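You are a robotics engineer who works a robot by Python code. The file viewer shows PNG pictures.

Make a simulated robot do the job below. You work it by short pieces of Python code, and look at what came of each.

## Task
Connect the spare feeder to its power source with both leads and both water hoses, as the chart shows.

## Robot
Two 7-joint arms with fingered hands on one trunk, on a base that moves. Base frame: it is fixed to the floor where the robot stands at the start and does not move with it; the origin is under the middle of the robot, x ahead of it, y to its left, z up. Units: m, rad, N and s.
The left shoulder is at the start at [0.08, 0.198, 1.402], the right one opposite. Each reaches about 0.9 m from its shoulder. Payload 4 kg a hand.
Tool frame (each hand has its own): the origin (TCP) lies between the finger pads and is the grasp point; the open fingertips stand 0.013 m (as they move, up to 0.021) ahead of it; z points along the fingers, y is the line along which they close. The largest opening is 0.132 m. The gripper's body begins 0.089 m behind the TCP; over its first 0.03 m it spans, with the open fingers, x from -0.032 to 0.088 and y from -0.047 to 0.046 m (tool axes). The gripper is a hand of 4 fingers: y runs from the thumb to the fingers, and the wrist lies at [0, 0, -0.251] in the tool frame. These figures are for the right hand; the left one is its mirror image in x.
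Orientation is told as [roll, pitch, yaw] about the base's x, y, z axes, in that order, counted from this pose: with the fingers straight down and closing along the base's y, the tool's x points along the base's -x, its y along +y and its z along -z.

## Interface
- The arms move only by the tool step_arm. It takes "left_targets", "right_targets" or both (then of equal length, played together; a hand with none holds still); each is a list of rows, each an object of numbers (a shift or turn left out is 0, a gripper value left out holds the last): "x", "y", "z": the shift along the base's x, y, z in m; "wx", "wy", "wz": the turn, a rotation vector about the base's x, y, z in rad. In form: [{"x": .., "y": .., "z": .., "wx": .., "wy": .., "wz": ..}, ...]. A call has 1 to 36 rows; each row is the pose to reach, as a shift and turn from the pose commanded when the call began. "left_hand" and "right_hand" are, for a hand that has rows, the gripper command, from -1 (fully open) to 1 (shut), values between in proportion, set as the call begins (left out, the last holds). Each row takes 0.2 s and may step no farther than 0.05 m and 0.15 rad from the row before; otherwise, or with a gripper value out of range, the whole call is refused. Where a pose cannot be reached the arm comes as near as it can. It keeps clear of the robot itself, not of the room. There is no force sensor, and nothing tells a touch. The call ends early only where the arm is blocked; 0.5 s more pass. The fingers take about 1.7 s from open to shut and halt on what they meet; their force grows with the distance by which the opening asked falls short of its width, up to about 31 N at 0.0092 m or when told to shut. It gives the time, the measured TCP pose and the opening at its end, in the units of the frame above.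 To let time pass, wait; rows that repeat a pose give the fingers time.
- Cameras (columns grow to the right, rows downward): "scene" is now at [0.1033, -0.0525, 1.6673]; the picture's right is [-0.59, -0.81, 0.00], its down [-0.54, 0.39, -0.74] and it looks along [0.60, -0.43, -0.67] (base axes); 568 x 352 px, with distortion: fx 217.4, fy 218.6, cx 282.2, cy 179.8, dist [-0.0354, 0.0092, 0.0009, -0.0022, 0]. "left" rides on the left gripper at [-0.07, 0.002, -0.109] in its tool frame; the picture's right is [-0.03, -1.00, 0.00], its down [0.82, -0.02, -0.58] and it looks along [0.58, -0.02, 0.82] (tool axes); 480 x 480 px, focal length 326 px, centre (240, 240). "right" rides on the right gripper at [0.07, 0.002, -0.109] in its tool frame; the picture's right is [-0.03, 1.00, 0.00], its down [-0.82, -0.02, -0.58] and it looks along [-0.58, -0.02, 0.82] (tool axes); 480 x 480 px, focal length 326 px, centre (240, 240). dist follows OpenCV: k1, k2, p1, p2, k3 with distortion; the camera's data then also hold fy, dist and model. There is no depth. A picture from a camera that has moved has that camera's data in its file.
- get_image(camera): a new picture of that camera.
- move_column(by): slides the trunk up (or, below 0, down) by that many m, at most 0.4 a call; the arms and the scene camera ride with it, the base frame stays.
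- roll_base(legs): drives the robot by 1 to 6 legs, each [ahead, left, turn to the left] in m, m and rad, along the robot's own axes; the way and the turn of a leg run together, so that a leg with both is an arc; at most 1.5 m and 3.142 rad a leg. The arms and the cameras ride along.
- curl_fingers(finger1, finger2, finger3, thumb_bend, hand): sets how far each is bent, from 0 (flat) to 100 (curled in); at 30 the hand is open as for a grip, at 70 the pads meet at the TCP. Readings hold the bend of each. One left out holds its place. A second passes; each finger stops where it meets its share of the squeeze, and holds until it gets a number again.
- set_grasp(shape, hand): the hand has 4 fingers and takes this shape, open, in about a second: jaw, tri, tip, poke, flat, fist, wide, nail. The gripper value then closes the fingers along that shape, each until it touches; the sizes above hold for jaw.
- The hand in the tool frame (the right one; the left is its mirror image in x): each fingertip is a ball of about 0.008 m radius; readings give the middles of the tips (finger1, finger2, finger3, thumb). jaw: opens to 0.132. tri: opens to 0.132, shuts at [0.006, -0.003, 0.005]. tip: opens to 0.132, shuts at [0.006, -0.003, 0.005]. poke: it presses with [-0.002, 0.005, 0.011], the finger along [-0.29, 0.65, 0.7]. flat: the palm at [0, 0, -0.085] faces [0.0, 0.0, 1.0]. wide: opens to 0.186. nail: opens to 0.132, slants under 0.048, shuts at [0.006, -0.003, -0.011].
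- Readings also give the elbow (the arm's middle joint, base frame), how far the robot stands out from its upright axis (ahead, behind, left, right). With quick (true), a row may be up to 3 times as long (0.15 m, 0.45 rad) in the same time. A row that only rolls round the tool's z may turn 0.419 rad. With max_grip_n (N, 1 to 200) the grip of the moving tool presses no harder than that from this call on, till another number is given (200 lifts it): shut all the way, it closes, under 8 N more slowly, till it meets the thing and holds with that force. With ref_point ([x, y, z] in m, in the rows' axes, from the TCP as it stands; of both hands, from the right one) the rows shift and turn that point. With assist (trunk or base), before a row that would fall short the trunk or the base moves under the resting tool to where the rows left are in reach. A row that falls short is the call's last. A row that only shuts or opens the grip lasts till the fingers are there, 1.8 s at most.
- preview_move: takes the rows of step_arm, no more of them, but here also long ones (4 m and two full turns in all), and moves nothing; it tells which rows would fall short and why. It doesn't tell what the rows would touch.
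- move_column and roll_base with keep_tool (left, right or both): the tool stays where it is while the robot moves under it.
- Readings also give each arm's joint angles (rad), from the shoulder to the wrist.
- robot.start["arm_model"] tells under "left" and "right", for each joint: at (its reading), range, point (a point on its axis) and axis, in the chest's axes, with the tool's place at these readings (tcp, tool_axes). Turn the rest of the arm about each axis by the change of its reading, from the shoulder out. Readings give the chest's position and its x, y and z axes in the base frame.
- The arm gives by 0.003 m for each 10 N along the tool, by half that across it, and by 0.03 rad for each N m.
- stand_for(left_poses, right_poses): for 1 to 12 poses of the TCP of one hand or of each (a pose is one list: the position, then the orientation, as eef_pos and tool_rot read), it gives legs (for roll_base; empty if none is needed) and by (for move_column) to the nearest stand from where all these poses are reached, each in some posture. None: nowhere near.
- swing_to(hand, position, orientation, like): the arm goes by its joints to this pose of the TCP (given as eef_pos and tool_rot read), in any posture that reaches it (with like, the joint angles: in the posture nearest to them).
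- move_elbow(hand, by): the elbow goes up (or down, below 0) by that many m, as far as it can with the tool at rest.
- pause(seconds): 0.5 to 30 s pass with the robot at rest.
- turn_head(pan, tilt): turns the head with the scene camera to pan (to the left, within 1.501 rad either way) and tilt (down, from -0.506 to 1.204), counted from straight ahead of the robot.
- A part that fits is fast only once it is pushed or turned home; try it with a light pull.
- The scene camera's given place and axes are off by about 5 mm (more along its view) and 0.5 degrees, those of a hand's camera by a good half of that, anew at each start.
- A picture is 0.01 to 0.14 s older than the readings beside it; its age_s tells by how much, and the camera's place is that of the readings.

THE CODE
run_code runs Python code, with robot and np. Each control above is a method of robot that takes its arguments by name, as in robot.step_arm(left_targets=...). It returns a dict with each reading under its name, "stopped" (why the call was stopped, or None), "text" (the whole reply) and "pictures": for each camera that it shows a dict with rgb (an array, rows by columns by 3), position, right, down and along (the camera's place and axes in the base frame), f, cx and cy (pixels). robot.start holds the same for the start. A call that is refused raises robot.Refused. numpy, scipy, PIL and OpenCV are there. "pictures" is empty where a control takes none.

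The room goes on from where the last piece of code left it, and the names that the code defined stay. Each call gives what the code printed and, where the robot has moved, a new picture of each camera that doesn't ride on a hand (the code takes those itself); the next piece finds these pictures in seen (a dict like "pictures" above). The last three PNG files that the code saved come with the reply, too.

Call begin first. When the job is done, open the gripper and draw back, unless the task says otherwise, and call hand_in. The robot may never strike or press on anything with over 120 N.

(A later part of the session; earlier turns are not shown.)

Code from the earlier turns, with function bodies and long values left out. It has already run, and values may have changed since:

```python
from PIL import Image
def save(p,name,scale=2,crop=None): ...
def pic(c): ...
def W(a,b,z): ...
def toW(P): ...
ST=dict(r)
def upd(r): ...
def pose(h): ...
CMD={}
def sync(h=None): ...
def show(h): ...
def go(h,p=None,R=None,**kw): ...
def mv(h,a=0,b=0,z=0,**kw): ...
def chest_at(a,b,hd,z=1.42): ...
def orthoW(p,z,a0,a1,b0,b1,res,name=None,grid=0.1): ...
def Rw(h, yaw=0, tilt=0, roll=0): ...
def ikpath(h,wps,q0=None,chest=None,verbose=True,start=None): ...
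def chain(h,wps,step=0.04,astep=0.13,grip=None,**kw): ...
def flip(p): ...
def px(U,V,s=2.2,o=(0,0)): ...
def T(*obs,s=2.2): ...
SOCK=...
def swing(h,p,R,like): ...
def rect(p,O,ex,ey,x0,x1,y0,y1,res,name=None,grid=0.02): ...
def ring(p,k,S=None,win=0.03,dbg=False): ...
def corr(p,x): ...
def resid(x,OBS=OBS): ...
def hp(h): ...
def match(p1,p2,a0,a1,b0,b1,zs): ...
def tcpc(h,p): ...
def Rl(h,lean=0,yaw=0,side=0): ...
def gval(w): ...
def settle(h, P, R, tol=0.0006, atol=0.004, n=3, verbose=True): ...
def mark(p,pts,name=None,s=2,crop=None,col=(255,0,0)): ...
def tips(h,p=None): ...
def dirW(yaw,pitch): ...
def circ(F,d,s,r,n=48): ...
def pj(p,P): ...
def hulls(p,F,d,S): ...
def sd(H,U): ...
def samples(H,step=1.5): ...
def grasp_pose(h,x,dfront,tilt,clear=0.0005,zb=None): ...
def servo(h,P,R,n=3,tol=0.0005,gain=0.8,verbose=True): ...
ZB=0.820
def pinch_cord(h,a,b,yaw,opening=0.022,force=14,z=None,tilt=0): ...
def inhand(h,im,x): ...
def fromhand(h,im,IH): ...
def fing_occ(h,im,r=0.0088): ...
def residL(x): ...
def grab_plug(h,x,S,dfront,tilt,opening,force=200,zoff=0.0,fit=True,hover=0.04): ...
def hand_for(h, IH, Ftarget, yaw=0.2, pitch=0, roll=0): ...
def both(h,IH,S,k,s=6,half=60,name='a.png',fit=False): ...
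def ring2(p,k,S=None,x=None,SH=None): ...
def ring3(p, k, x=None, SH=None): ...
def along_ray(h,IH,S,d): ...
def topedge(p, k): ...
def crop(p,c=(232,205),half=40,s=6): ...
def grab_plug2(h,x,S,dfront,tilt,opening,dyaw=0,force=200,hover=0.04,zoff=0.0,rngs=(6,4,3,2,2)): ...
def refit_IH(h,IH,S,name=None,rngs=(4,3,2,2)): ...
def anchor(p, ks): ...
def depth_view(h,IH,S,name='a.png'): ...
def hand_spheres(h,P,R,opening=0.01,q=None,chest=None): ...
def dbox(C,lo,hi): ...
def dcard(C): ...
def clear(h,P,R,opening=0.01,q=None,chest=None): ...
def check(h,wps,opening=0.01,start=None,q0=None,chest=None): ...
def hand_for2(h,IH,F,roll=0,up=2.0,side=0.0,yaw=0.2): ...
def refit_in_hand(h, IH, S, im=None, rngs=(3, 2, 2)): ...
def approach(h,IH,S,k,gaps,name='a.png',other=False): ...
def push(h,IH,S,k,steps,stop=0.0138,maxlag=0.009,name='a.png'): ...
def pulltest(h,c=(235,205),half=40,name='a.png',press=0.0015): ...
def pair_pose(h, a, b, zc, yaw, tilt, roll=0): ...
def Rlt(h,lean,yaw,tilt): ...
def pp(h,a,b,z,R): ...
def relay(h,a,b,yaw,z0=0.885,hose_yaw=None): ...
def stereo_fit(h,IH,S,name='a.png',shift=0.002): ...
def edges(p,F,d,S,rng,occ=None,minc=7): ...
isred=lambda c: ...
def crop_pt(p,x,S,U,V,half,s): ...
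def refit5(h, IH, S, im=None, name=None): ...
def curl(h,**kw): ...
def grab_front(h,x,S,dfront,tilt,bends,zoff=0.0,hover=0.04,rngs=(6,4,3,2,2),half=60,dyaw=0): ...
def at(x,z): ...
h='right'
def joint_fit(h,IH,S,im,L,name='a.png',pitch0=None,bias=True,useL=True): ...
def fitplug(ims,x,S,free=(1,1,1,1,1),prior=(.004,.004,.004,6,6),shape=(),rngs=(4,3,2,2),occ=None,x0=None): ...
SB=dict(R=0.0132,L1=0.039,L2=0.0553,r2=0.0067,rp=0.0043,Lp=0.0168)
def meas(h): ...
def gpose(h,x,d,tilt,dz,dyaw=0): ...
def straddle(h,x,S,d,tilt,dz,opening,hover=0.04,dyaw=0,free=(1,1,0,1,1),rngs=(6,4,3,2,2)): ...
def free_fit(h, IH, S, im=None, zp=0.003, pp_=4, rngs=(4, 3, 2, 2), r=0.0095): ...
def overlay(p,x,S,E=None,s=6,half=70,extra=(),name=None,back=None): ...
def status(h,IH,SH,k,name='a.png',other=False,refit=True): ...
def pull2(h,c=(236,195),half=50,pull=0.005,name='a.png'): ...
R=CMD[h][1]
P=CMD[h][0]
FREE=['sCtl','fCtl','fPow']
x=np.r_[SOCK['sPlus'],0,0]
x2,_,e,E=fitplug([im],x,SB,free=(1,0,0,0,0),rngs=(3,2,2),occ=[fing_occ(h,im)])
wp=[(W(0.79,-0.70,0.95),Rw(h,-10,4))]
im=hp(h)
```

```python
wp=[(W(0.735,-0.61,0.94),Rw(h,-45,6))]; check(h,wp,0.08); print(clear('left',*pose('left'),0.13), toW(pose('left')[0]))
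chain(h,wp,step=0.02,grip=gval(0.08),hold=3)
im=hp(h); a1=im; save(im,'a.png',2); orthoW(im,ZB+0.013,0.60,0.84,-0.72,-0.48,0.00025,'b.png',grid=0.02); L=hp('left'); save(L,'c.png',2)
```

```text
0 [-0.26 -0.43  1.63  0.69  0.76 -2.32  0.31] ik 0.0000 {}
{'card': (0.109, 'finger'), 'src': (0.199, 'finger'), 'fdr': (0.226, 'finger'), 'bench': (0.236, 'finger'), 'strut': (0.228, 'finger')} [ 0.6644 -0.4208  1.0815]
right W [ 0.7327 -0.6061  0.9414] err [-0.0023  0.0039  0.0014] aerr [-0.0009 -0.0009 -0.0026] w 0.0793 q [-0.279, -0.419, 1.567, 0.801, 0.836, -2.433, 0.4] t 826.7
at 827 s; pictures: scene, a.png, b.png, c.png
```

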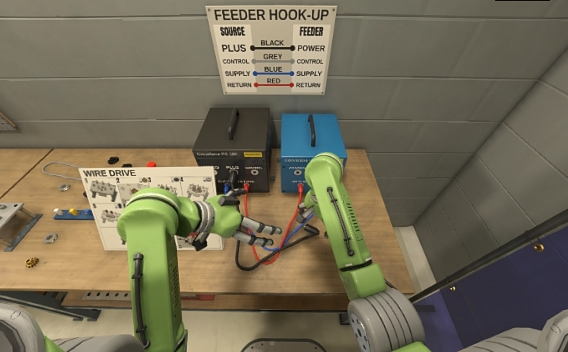

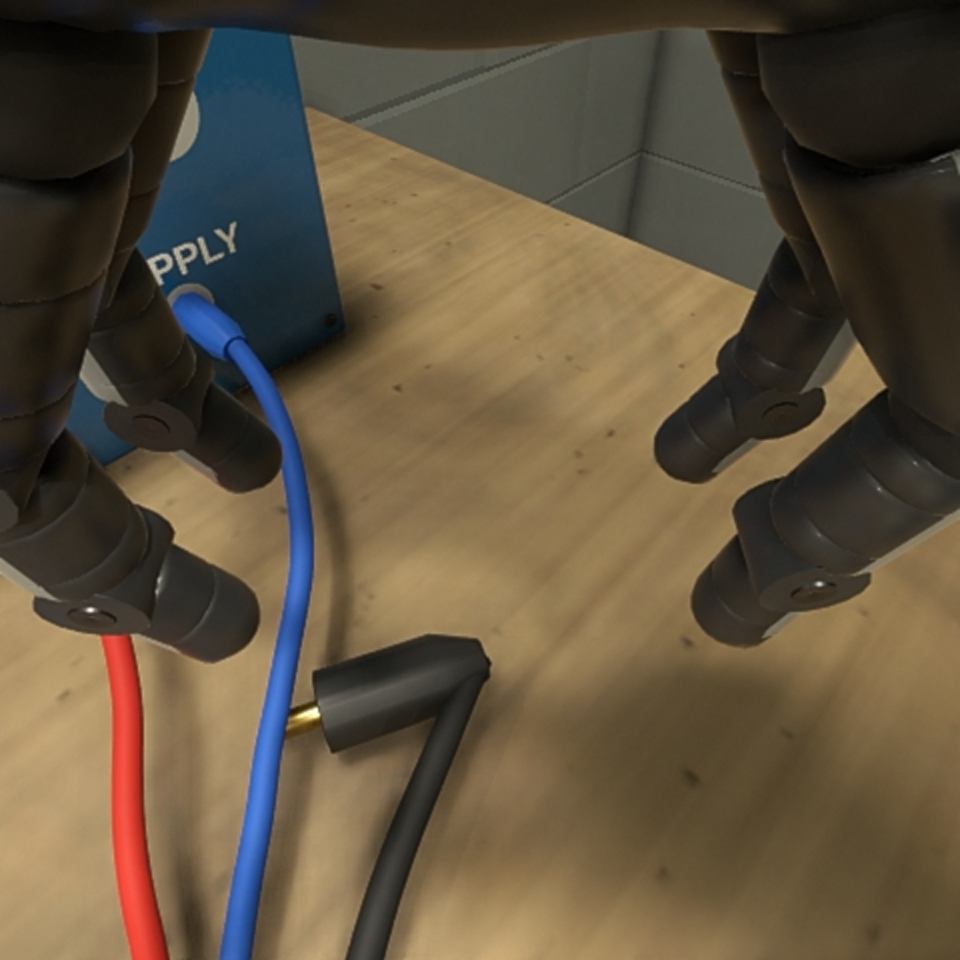

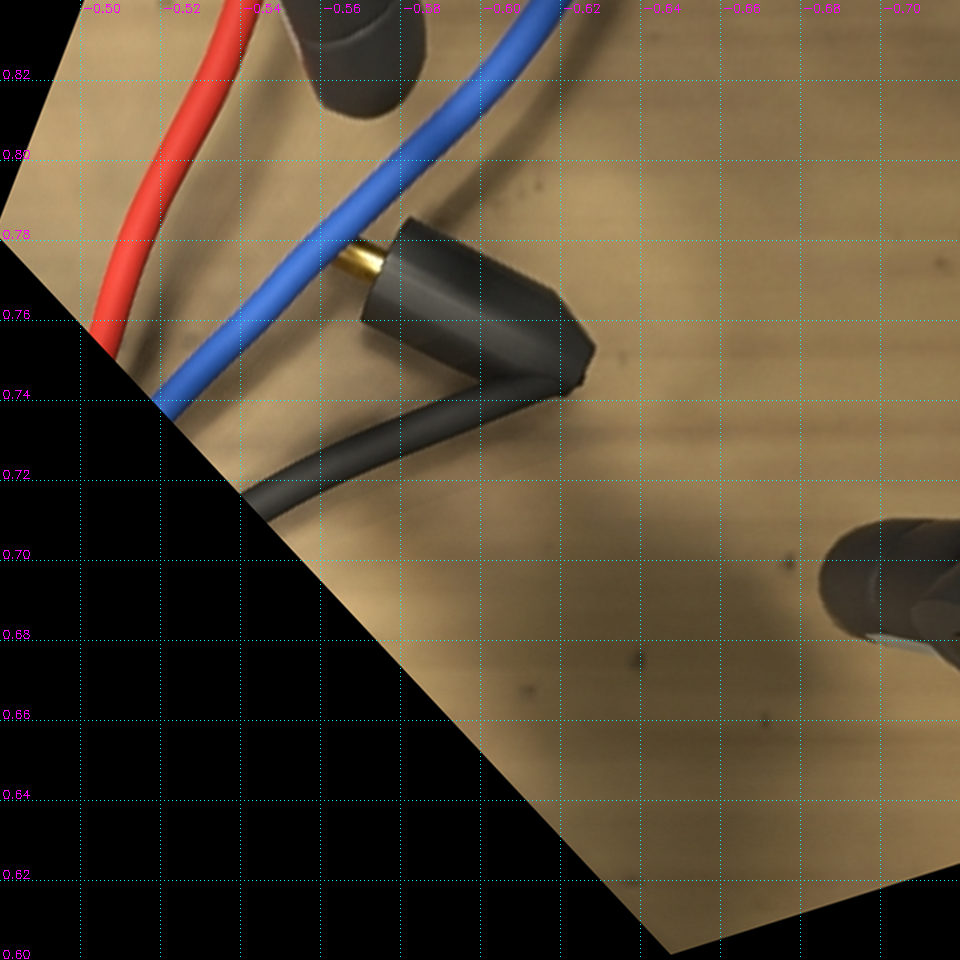

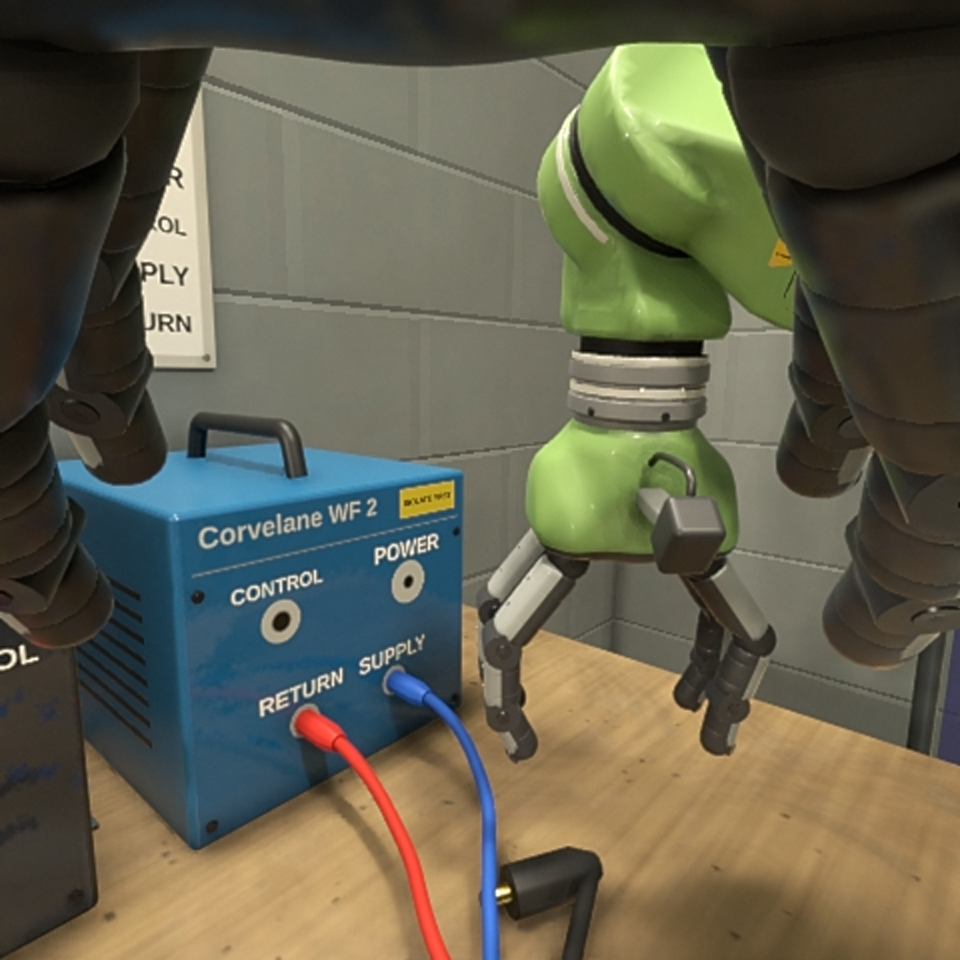

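```python
wp=[(W(0.712,-0.55,0.885),Rw(h,-66,0))]; check(h,wp,0.03)
chain(h,wp,step=0.015,grip=gval(0.05),hold=4)
a2=hp(h); save(a2,'a.png',2); 
o=[orthoW(p,z,0.66,0.82,-0.66,-0.48,0.0003,None,grid=0.02) for z in (0.833,0.845) for p in (a1,a2)]
Image.fromarray(np.vstack([np.hstack(o[:2]),np.hstack(o[2:])])).save('b.png')
```

```text
0 [-0.37 -0.38  1.49  0.69  0.81 -2.26  0.77] ik 0.0000 {'bench': (0.051, 'finger')}
right W [ 0.7118 -0.5476  0.886 ] err [-0.0002  0.0024  0.001 ] aerr [-0.003   0.0019  0.0009] w 0.0497 q [-0.375, -0.387, 1.499, 0.702, 0.829, -2.286, 0.791] t 828.8
at 829 s; pictures: scene, a.png, b.png
```

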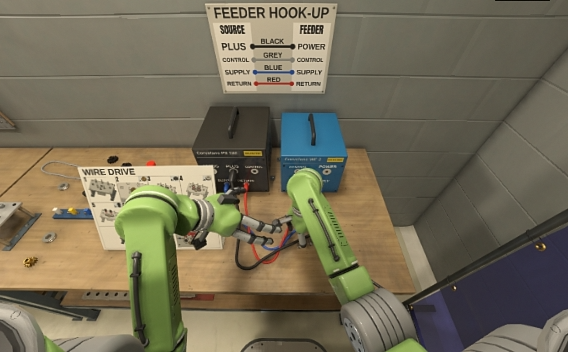

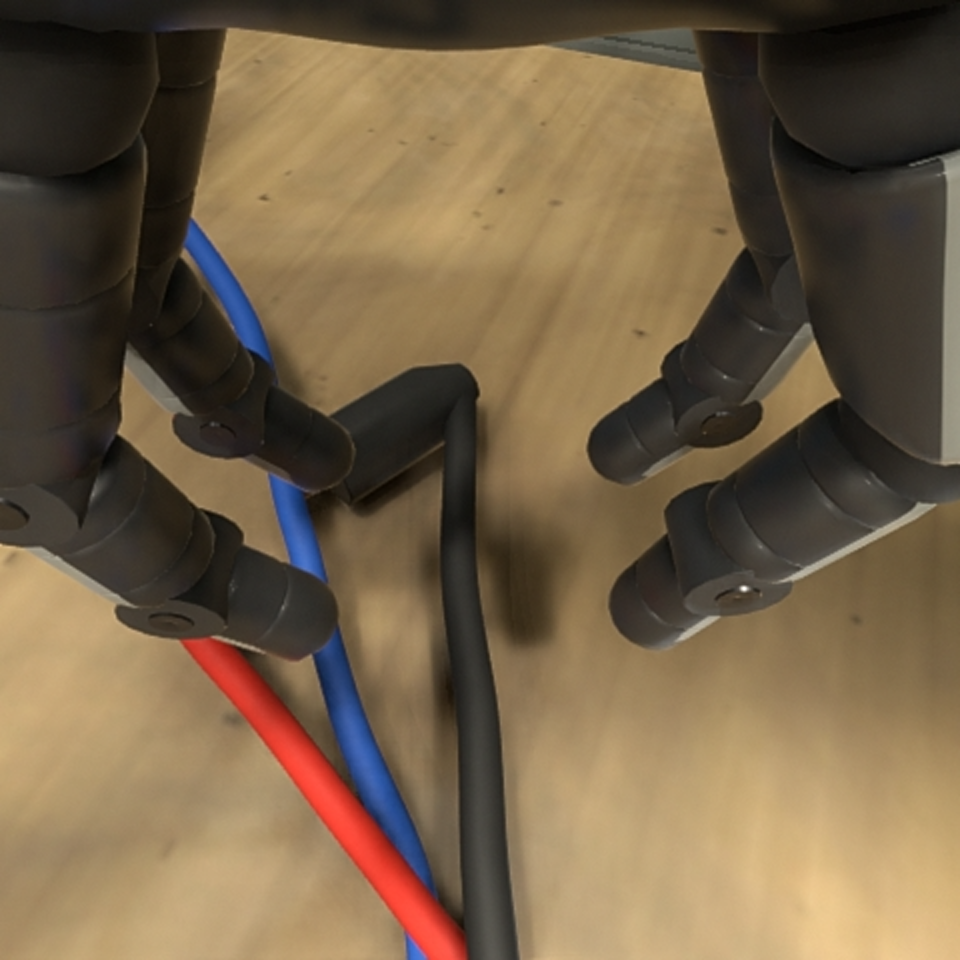

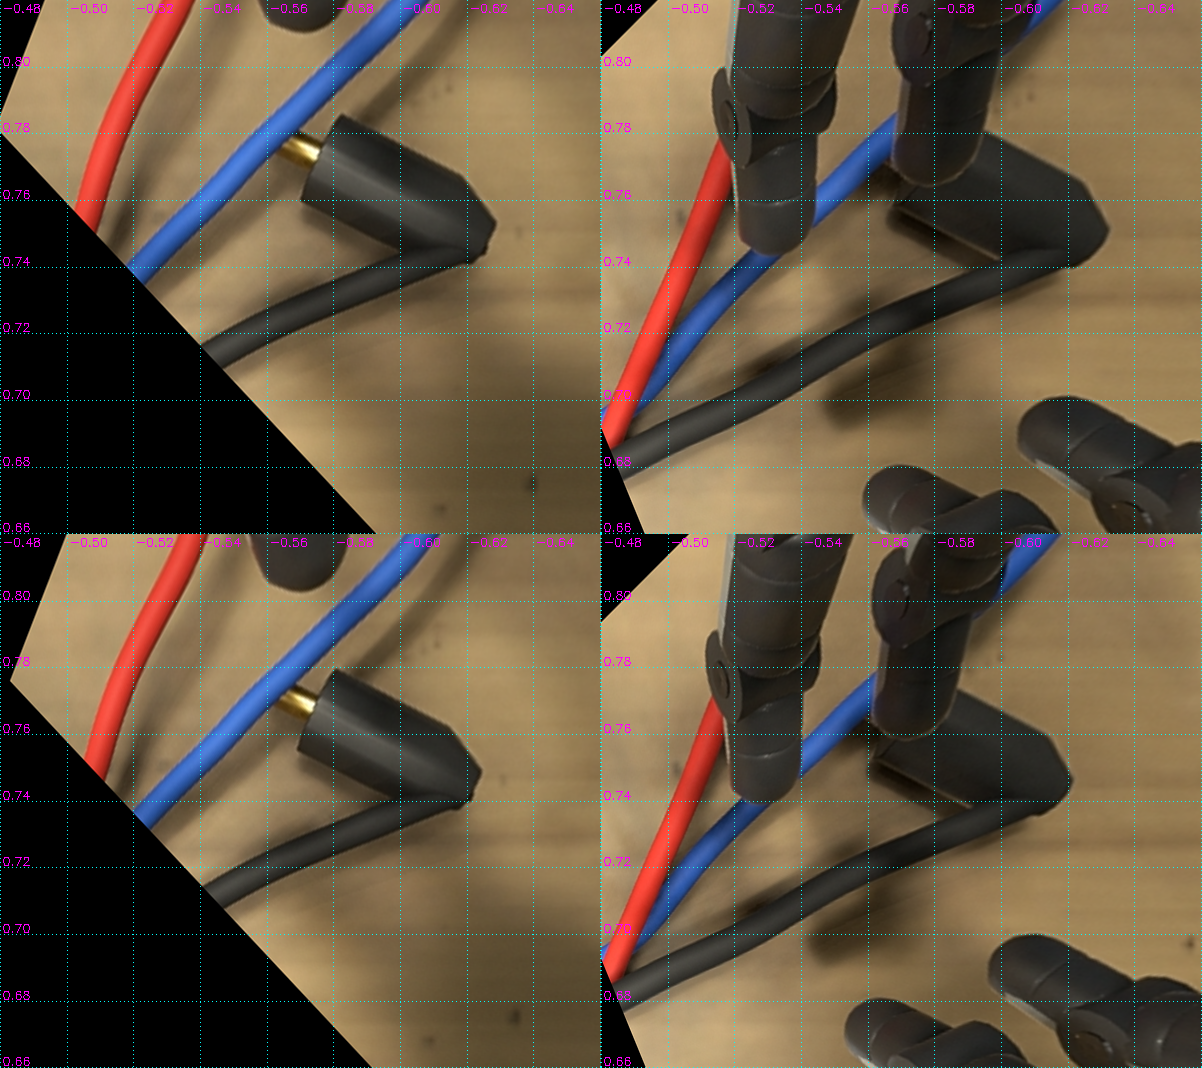

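```python
yaw=-66; dv=np.array([np.cos(np.radians(yaw)),np.sin(np.radians(yaw)),0]); R=Rw('right',yaw,0); sw=np.array([0.7455,-0.622,0])
def at(x,z): return (W(*(sw+dv*(x-0.018)+[0,0,z])),R)
print(toW(at(-0.06,0.84)[0]))
chain(h,[at(-0.062,0.88)],grip=gval(0.019),step=0.02,hold=4,quiet=True)
chain(h,[at(-0.062,0.8415)],step=0.006,hold=1); o=[hp(h)]
chain(h,[at(-0.025,0.840)],step=0.004,hold=1,quiet=True); o.append(hp(h))
go(h,grip=gval(0.03),hold=1,quiet=True)
chain(h,[at(0.0,0.840)],step=0.004,hold=1); o.append(hp(h))
Image.fromarray(np.hstack([p['rgb'] for p in o])).save('a.png')
```

```text
[ 0.7138 -0.5507  0.84  ]
right W [ 0.7144 -0.5478  0.8429] err [0.0014 0.0011 0.0014] aerr [-0.003   0.0019  0.0009] w 0.019 q [-0.375, -0.351, 1.368, 0.712, 0.744, -2.15, 0.707] t 832.1
right W [ 0.738  -0.6029  0.8412] err [-0.0002  0.0027  0.0012] aerr [-0.0031  0.0019  0.0029] w 0.0298 q [-0.229, -0.318, 1.34, 0.71, 0.745, -2.152, 0.559] t 837.0
at 837 s; pictures: scene, a.png
```

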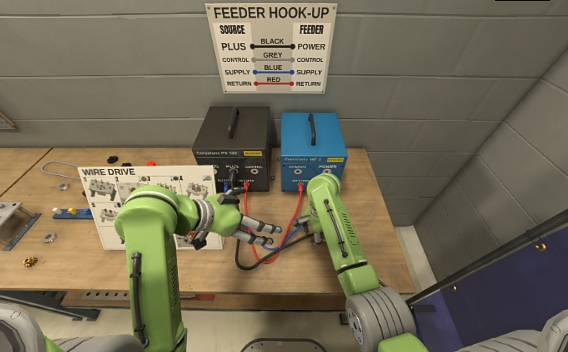

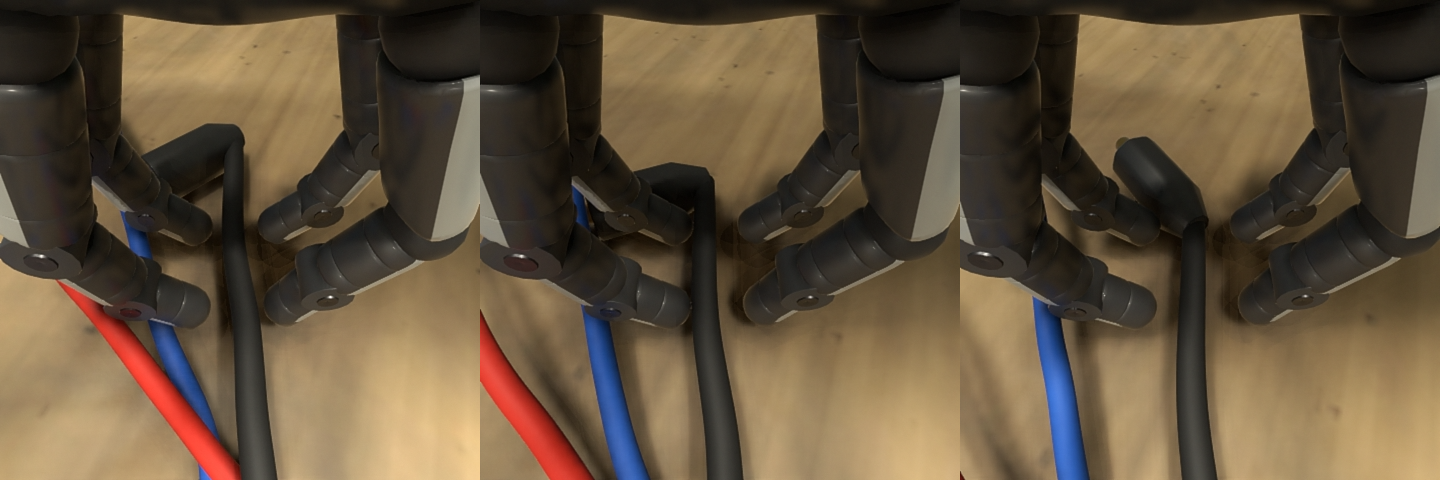

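```python
chain(h,[(CMD[h][0]+W(-0.002,0.004,0.01),R),(W(0.75,-0.615,0.885),Rw(h,-45,1.5))],step=0.01,hold=1,quiet=True); go(h,grip=gval(0.055),hold=4)
a1=hp(h); save(a1,'a.png',1.6); orthoW(a1,0.833,0.70,0.86,-0.72,-0.54,0.0002,'b.png',grid=0.02);
```

```text
right W [ 0.7483 -0.6126  0.8862] err [-0.0017  0.0024  0.0012] aerr [ 0.0008  0.0022 -0.0046] w 0.0549 q [-0.211, -0.295, 1.4, 0.73, 0.817, -2.297, 0.269] t 840.2
at 840 s; pictures: scene, a.png, b.png
```

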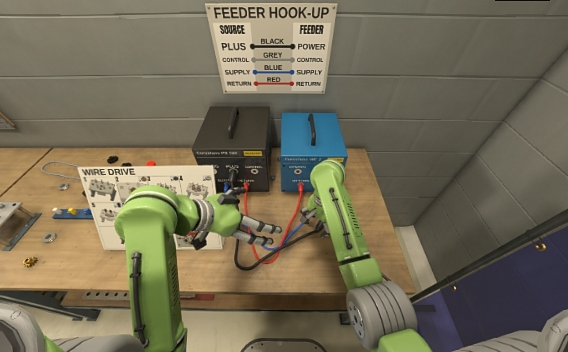

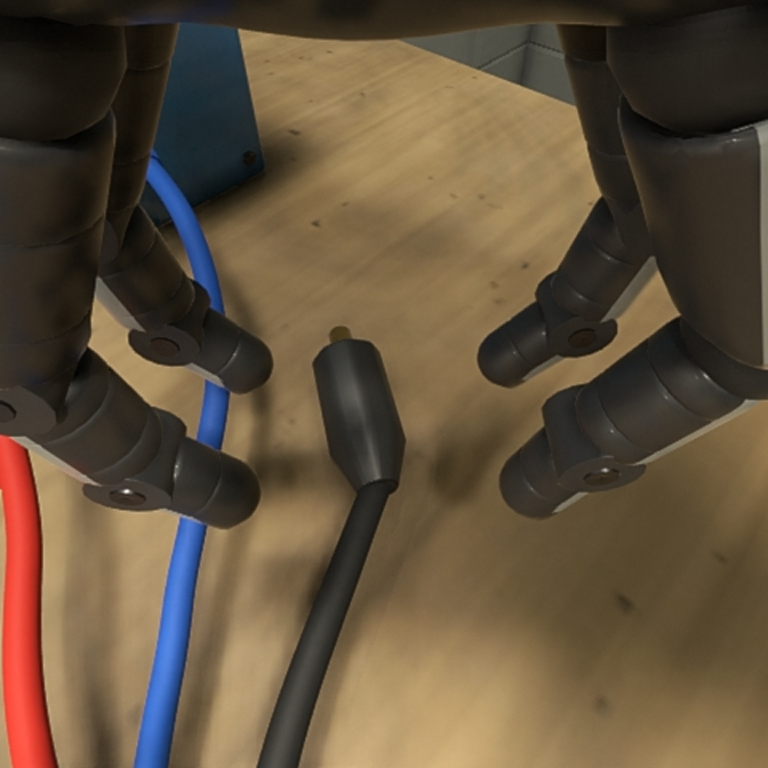

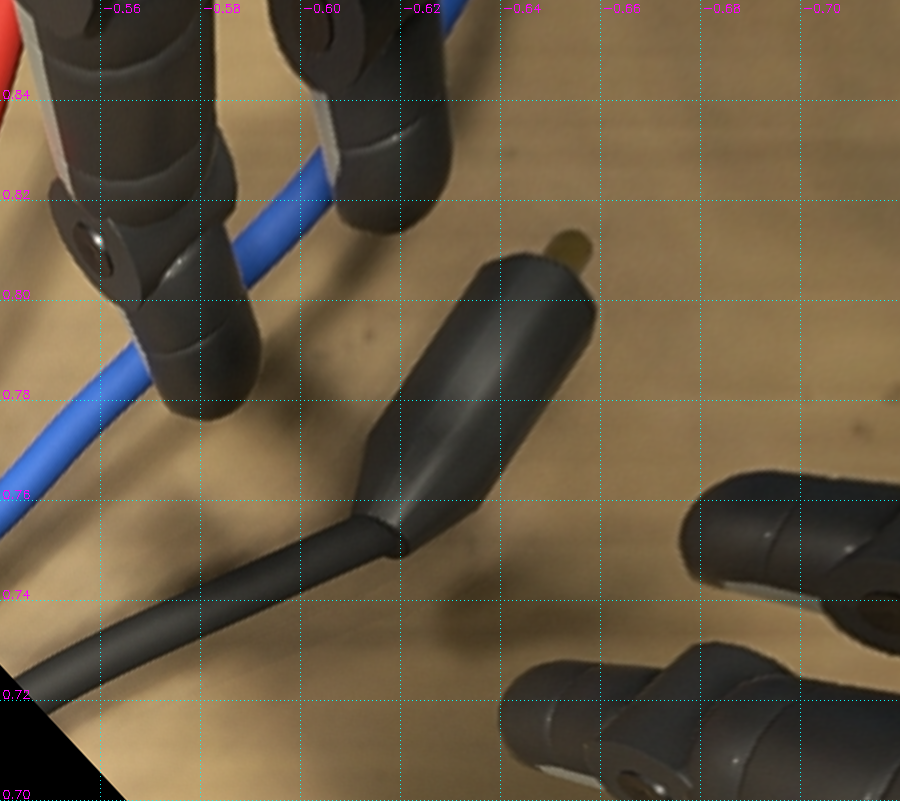

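```python
a1['pin']=True; x=np.array([0.797,-0.645,0.8332,-32,0])
x,_,e,E=fitplug([a1],x,SB,free=(1,1,0,1,1),prior=(.004,.004,.001,6,2),rngs=(8,6,4,3,2),occ=[fing_occ(h,a1)]); print(x,e)
x=straddle(h,x,SB,0.0128,1.5,-0.0012,0.035); im=hp(h); save(im,'b.png',1.5)
IH=inhand(h,im,x); IH,_=free_fit(h,IH,SB,im)
```

```text
[  0.7973  -0.6455   0.8332 -33.9343  -2.7842] 0.205204258784903
[  0.7981  -0.6456   0.8332 -33.8168  -2.515 ] 0.13273687197485629
[  0.7971  -0.6455   0.8332 -33.7084  -2.6624] 0.31 err [ 0.2  0.4 -0.1]
in hand (array([-0.0308,  0.0005,  0.0043]), array([-0.9973,  0.0009,  0.0746])) [array([ 0.7699, -0.5981,  0.8315]), array([ 0.7997, -0.6177,  0.8328]), array([ 0.7727, -0.6592,  0.8325]), array([ 0.7427, -0.6391,  0.8307])]
 in-hand [-31.7   0.5   5.5] [0.2 3.7] res 0.23
at 844 s; pictures: scene, a.png, b.png
```

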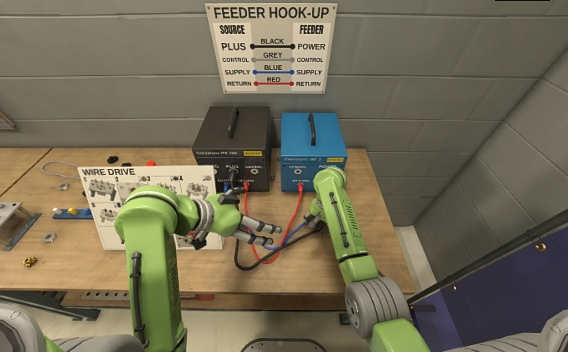

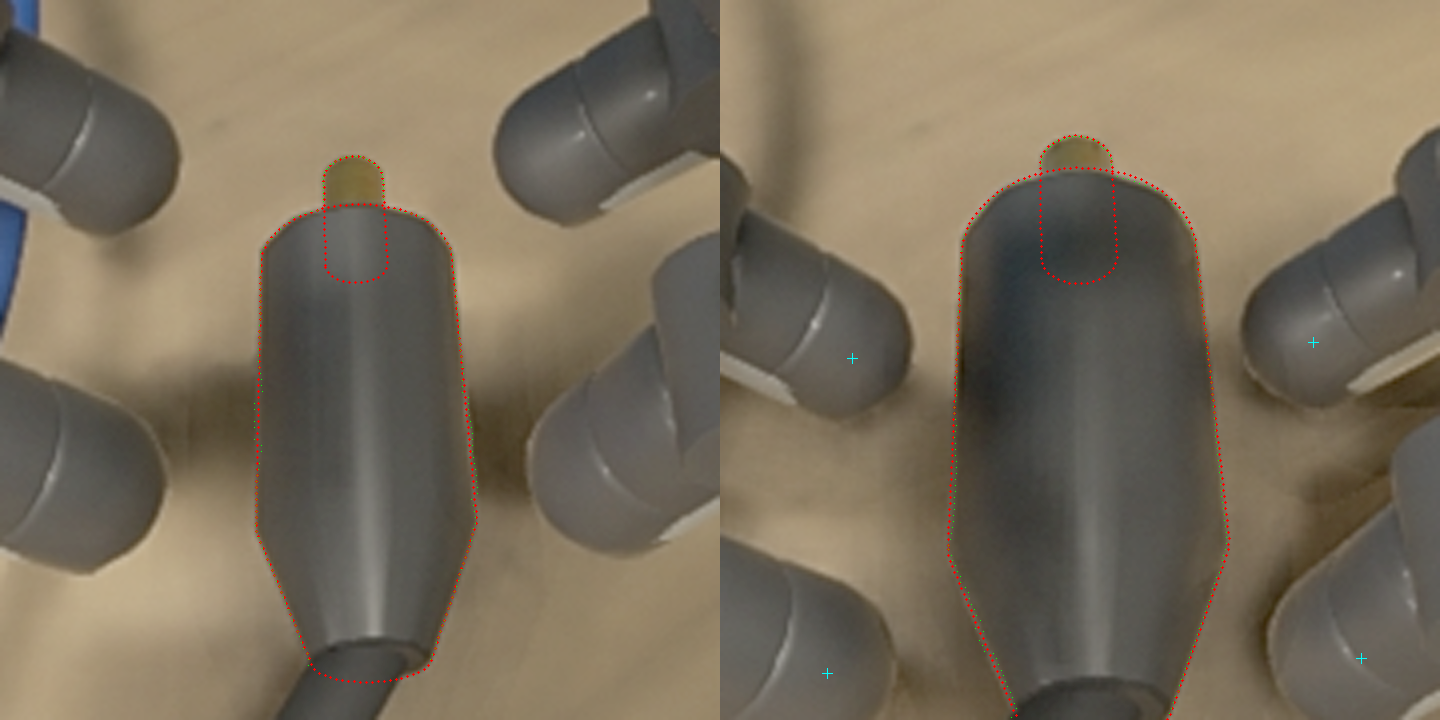

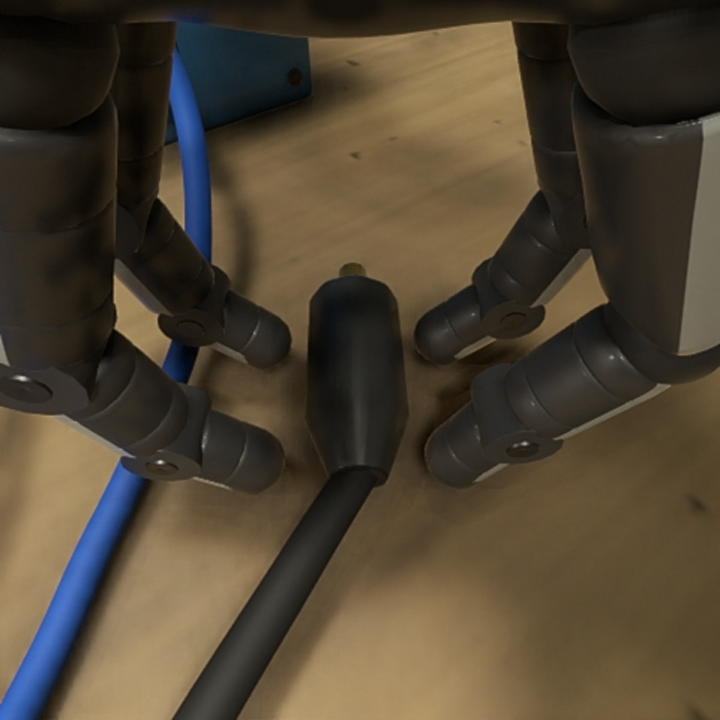

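```python
mv(h,z=-0.0006,hold=2,quiet=True)
go(h,grip=1,hold=4,max_grip_n=200); print(ST[h+'_fingertips'],ST[h+'_bend']); IH,o1=free_fit(h,IH,SB,rngs=(8,6,4,3,2))
mv(h,z=0.03,step=0.006,hold=3,quiet=True); print(ST[h+'_fingertips']); IH,o2=free_fit(h,IH,SB,rngs=(6,4,3,2))
Image.fromarray(np.hstack([o1,o2])).save('a.png'); save(hp(h),'b.png',1.5)
```

```text
right W [ 0.7715 -0.6275  0.8371] err [-0.0006  0.002   0.0001] aerr [ 0.002  -0.0024  0.0003] w 0.017 q [-0.166, -0.175, 1.178, 0.745, 0.721, -2.138, -0.073] t 846.8
[[0.0175, 0.015, 0.0041], [-0.0186, 0.018, 0.0054], [-0.0184, -0.0175, 0.0053], [0.0188, -0.0122, 0.0036]] [66.0, 64.0, 65.0, 66.0]
 in-hand [-32.1   1.3   4.2] [-1.4  4. ] res 0.19
[[0.0175, 0.015, 0.0041], [-0.0186, 0.018, 0.0054], [-0.0184, -0.0175, 0.0053], [0.0188, -0.0122, 0.0036]]
 in-hand [-33.2   1.3   5.1] [-1.5  4.5] res 0.17
at 849 s; pictures: scene, a.png, b.png
```

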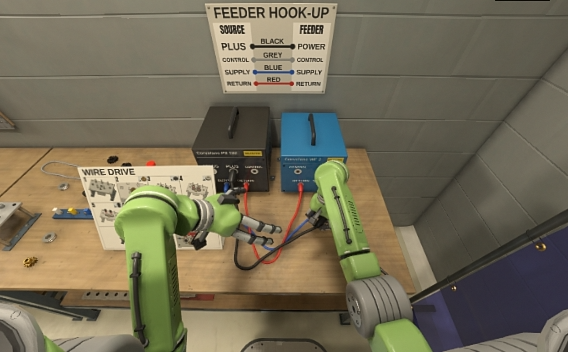

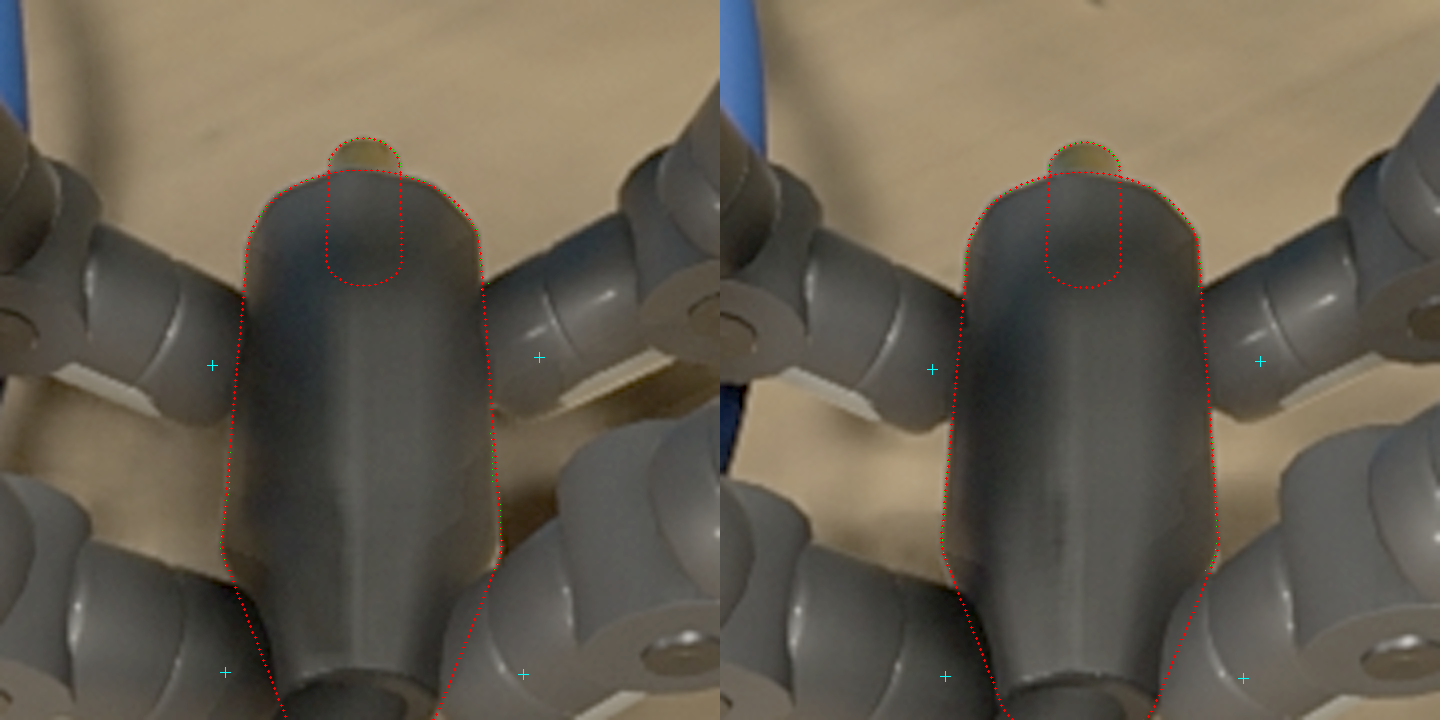

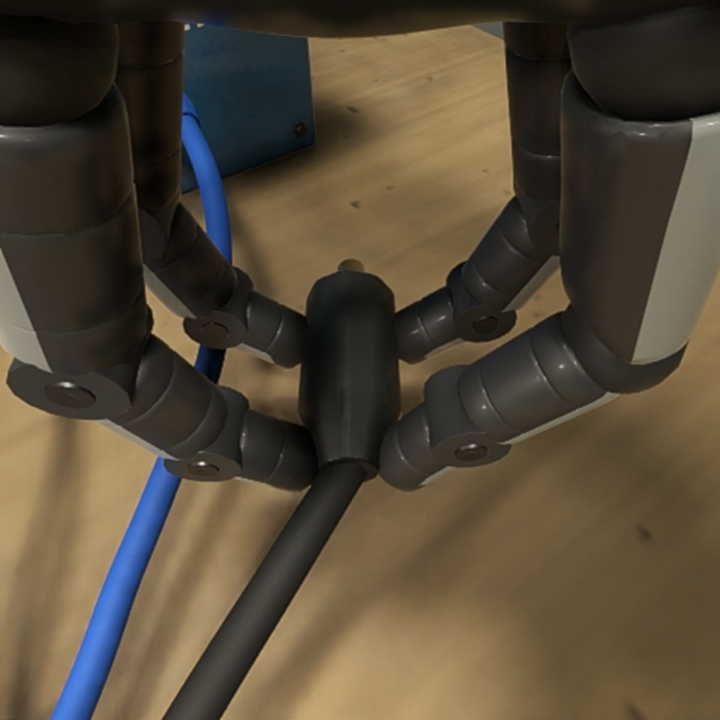

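```python
k='fPow'; Sk=SOCK[k]
wps=[(W(0.785,-0.632,0.91),Rw(h,-28,4)),(W(0.81,-0.645,0.95),Rw(h,-15,5)),hand_for2(h,IH,Sk+[-0.06,0,0.002],roll=0,up=1),hand_for2(h,IH,Sk,roll=0,up=1)]
check(h,wps,0.022)
chain(h,wps[:2],step=0.01,astep=0.06,hold=3); print(ST[h+'_fingertips']); IH0,o1=free_fit(h,IH,SB)
chain(h,wps[2:3],step=0.01,astep=0.06,hold=3); print(ST[h+'_fingertips']); IH1,o2=free_fit(h,IH0,SB)
Image.fromarray(np.hstack([o1,o2])).save('a.png'); save(hp('left'),'b.png',1.6); save(hp(h),'c.png',1.6)
```

```text
0 [-0.16 -0.15  1.33  0.72  0.81 -2.32 -0.07] ik 0.0000 {'bench': (0.054, 'finger')}
1 [-0.12 -0.04  1.32  0.68  0.89 -2.41 -0.27] ik 0.0000 {}
2 [-0.08  0.14  1.16  0.68  0.9  -2.39 -0.61] ik 0.0000 {}
3 [-0.07  0.47  0.87  0.55  0.8  -2.24 -0.73] ik 0.0000 {'fdr': (0.004, 'finger')}
right W [ 0.8106 -0.6412  0.9503] err [0.0006 0.0038 0.0003] aerr [-0.0024 -0.0012 -0.0014] w 0.0171 q [-0.133, -0.04, 1.335, 0.668, 0.878, -2.407, -0.271] t 851.4
[[0.0175, 0.015, 0.0041], [-0.0186, 0.018, 0.0054], [-0.0184, -0.0175, 0.0053], [0.0188, -0.0122, 0.0036]]
 in-hand [-32.    1.5   4.1] [-1.4  3. ] res 0.15
right W [ 0.8435 -0.6559  0.9541] err [ 0.0001  0.0015 -0.0005] aerr [-0.0013 -0.0053 -0.0016] w 0.0171 q [-0.086, 0.119, 1.185, 0.667, 0.887, -2.377, -0.616] t 853.1
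[[0.0175, 0.015, 0.0041], [-0.0186, 0.018, 0.0054], [-0.0184, -0.0175, 0.0053], [0.0188, -0.0122, 0.0036]]
 in-hand [-31.6   1.4   3.7] [-1.3  3.3] res 0.2
at 853 s; pictures: scene, a.png, b.png, c.png
```

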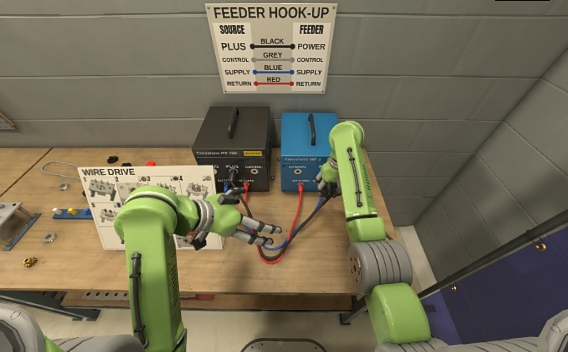

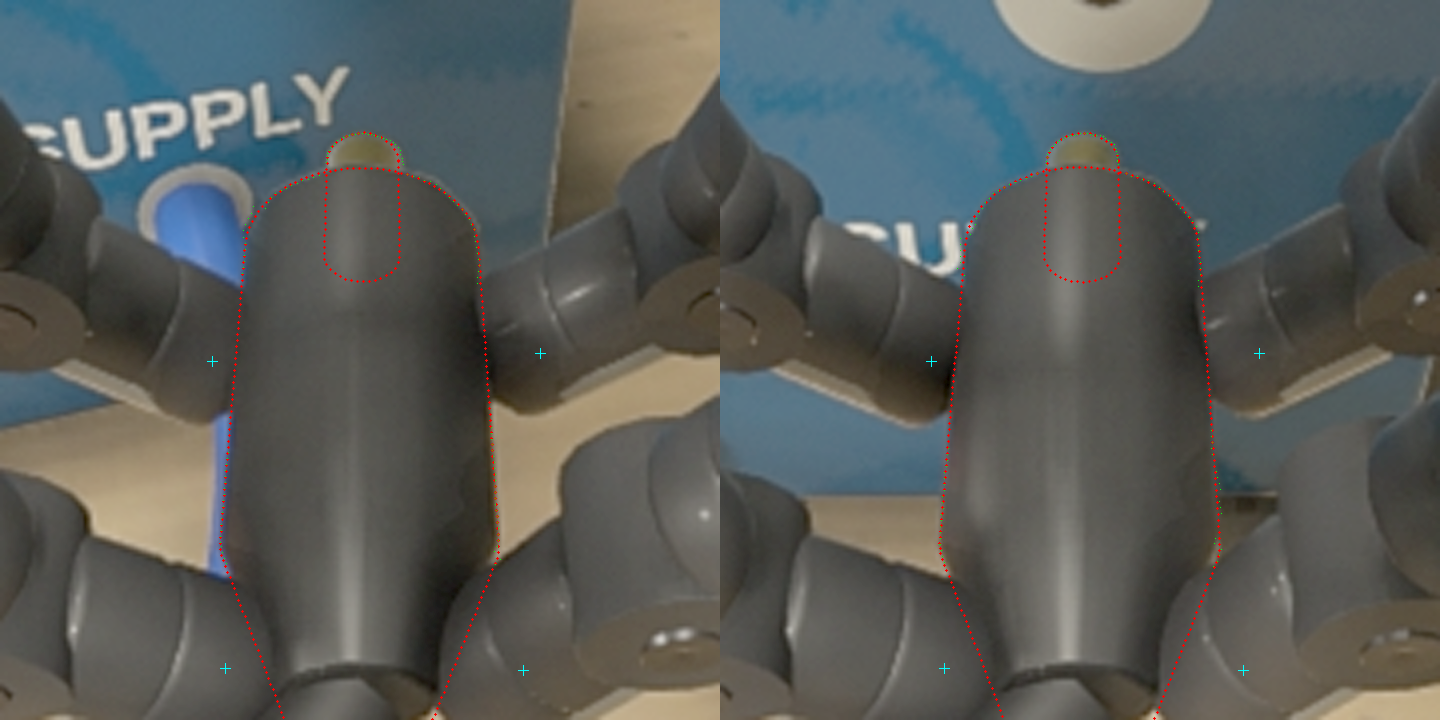

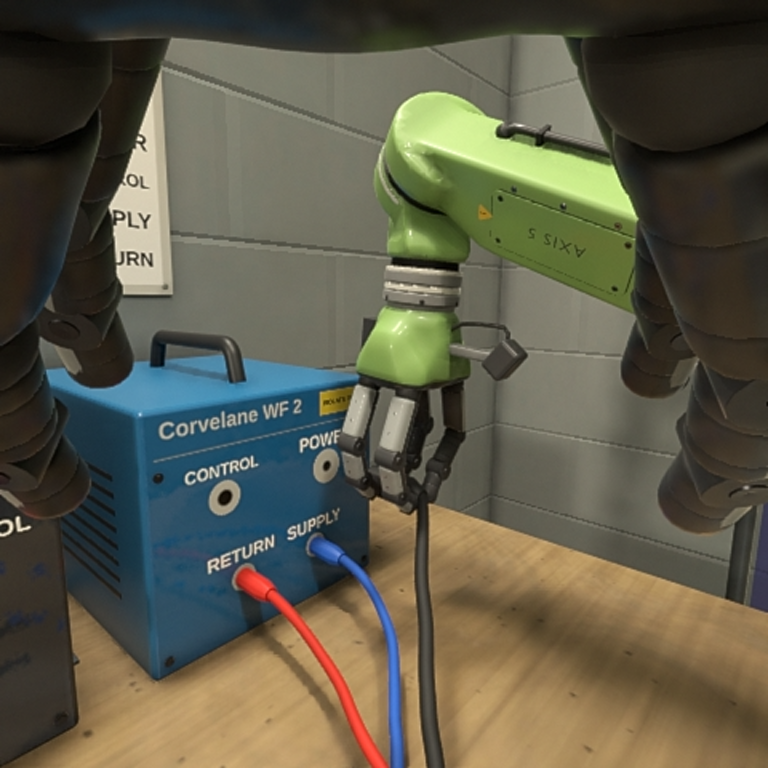

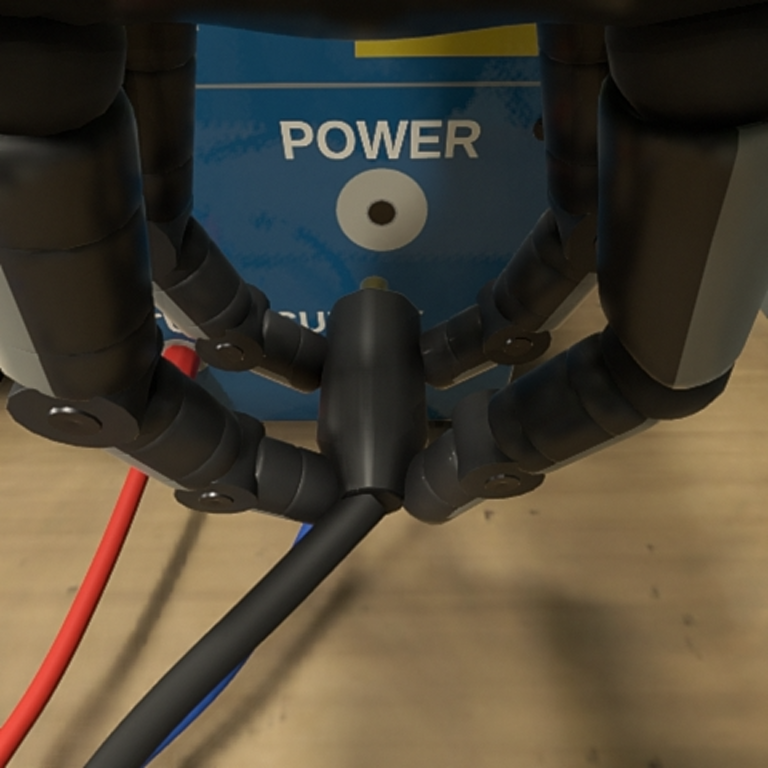

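```python
IH=along_ray(h,IH0,SB,-0.0004)
chain(h,[hand_for2(h,IH,Sk+[-0.036,0,0.0],roll=0,up=1.2)],step=0.008,hold=3)
off=approach(h,IH,SB,k,[0.010,0.005,0.002])
```

```text
right W [ 0.868  -0.655   0.9531] err [-0.0005  0.0025  0.0004] aerr [-0.0008 -0.0024 -0.0024] w 0.0171 q [-0.08, 0.278, 1.068, 0.578, 0.86, -2.339, -0.646] t 854.6
 ring (array([0. , 0. , 2.5]), 16.3, 80) camshift [-3.  -0.  -0.4]
 TIP-HOLE mm [-21.3   2.2   0.4] yaw,pitch [0.1 1.5] tips [ 15.   18.  -17.5 -12.2] cmd-meas [ 2.1 -2.2  0.2]
 ring (array([0. , 0.3, 1.4]), 16.38, 72) camshift [-2.2 -0.3  0.3]
 TIP-HOLE mm [-11.3  -0.7   0.1] yaw,pitch [0.1 1.4] tips [ 15.   18.  -17.5 -12.2] cmd-meas [ 3.3 -1.2  0.1]
 ring (array([0. , 0.3, 1.3]), 16.38, 66) camshift [-2.1 -0.4  0.4]
 TIP-HOLE mm [-5.5  0.4 -0.1] yaw,pitch [0.1 1.4] tips [ 15.   18.  -17.5 -12.2] cmd-meas [ 3.9 -1.8  0.2]
 ring (array([0. , 0.5, 1.4]), 16.32, 62) camshift [-2.4 -0.6  0.6]
 TIP-HOLE mm [-1.1 -0.  -0.2] yaw,pitch [0.  1.5] tips [ 15.   18.  -17.5 -12.2] cmd-meas [ 3.  -1.7  0.5]
at 858 s; pictures: scene, a.png
```

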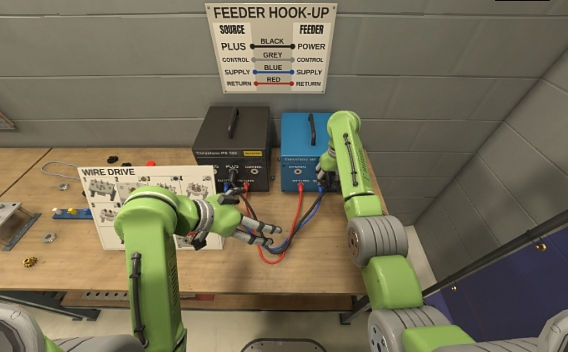

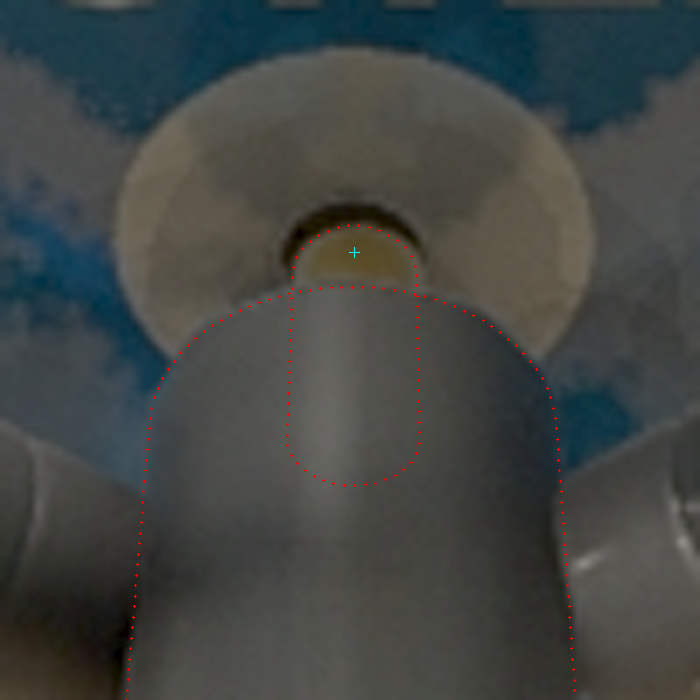

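```python
mv(h,z=0.0007,hold=2,quiet=True)
off=push(h,IH,SB,k,[0.002,0.002,0.002],maxlag=0.005)
```

```text
ring (array([ 0. , -0.9,  0.8]), 16.49, 59) camshift [-1.3  0.8  0.3]
 TIP-HOLE mm [0.6 0.5 0.6] yaw,pitch [0.1 1.5] tips [ 15.   18.  -17.5 -12.2] cmd-meas [ 3.3 -2.2  0.4]
  lag 1.6 aerr [-0.8 -2.4 -2.4]
 ring (array([ 0. , -0.7,  2.2]), 16.34, 58) camshift [-2.2  0.7 -0.3]
 TIP-HOLE mm [2.5 0.4 0.1] yaw,pitch [-0.   1.4] tips [ 15.   18.  -17.5 -12.2] cmd-meas [ 3.4 -2.3  0.8]
  lag 2.1 aerr [-0.8 -2.4 -2.4]
 ring (array([ 0. , -0.2,  1.3]), 16.37, 57) camshift [-2.   0.2  0.5]
 TIP-HOLE mm [4.6 0.3 0. ] yaw,pitch [0.2 0.9] tips [ 15.   18.  -17.5 -12.2] cmd-meas [ 3.3 -2.   0.5]
  lag 1.2 aerr [-1.   4.6 -0.4]
at 862 s; pictures: scene, a.png
```

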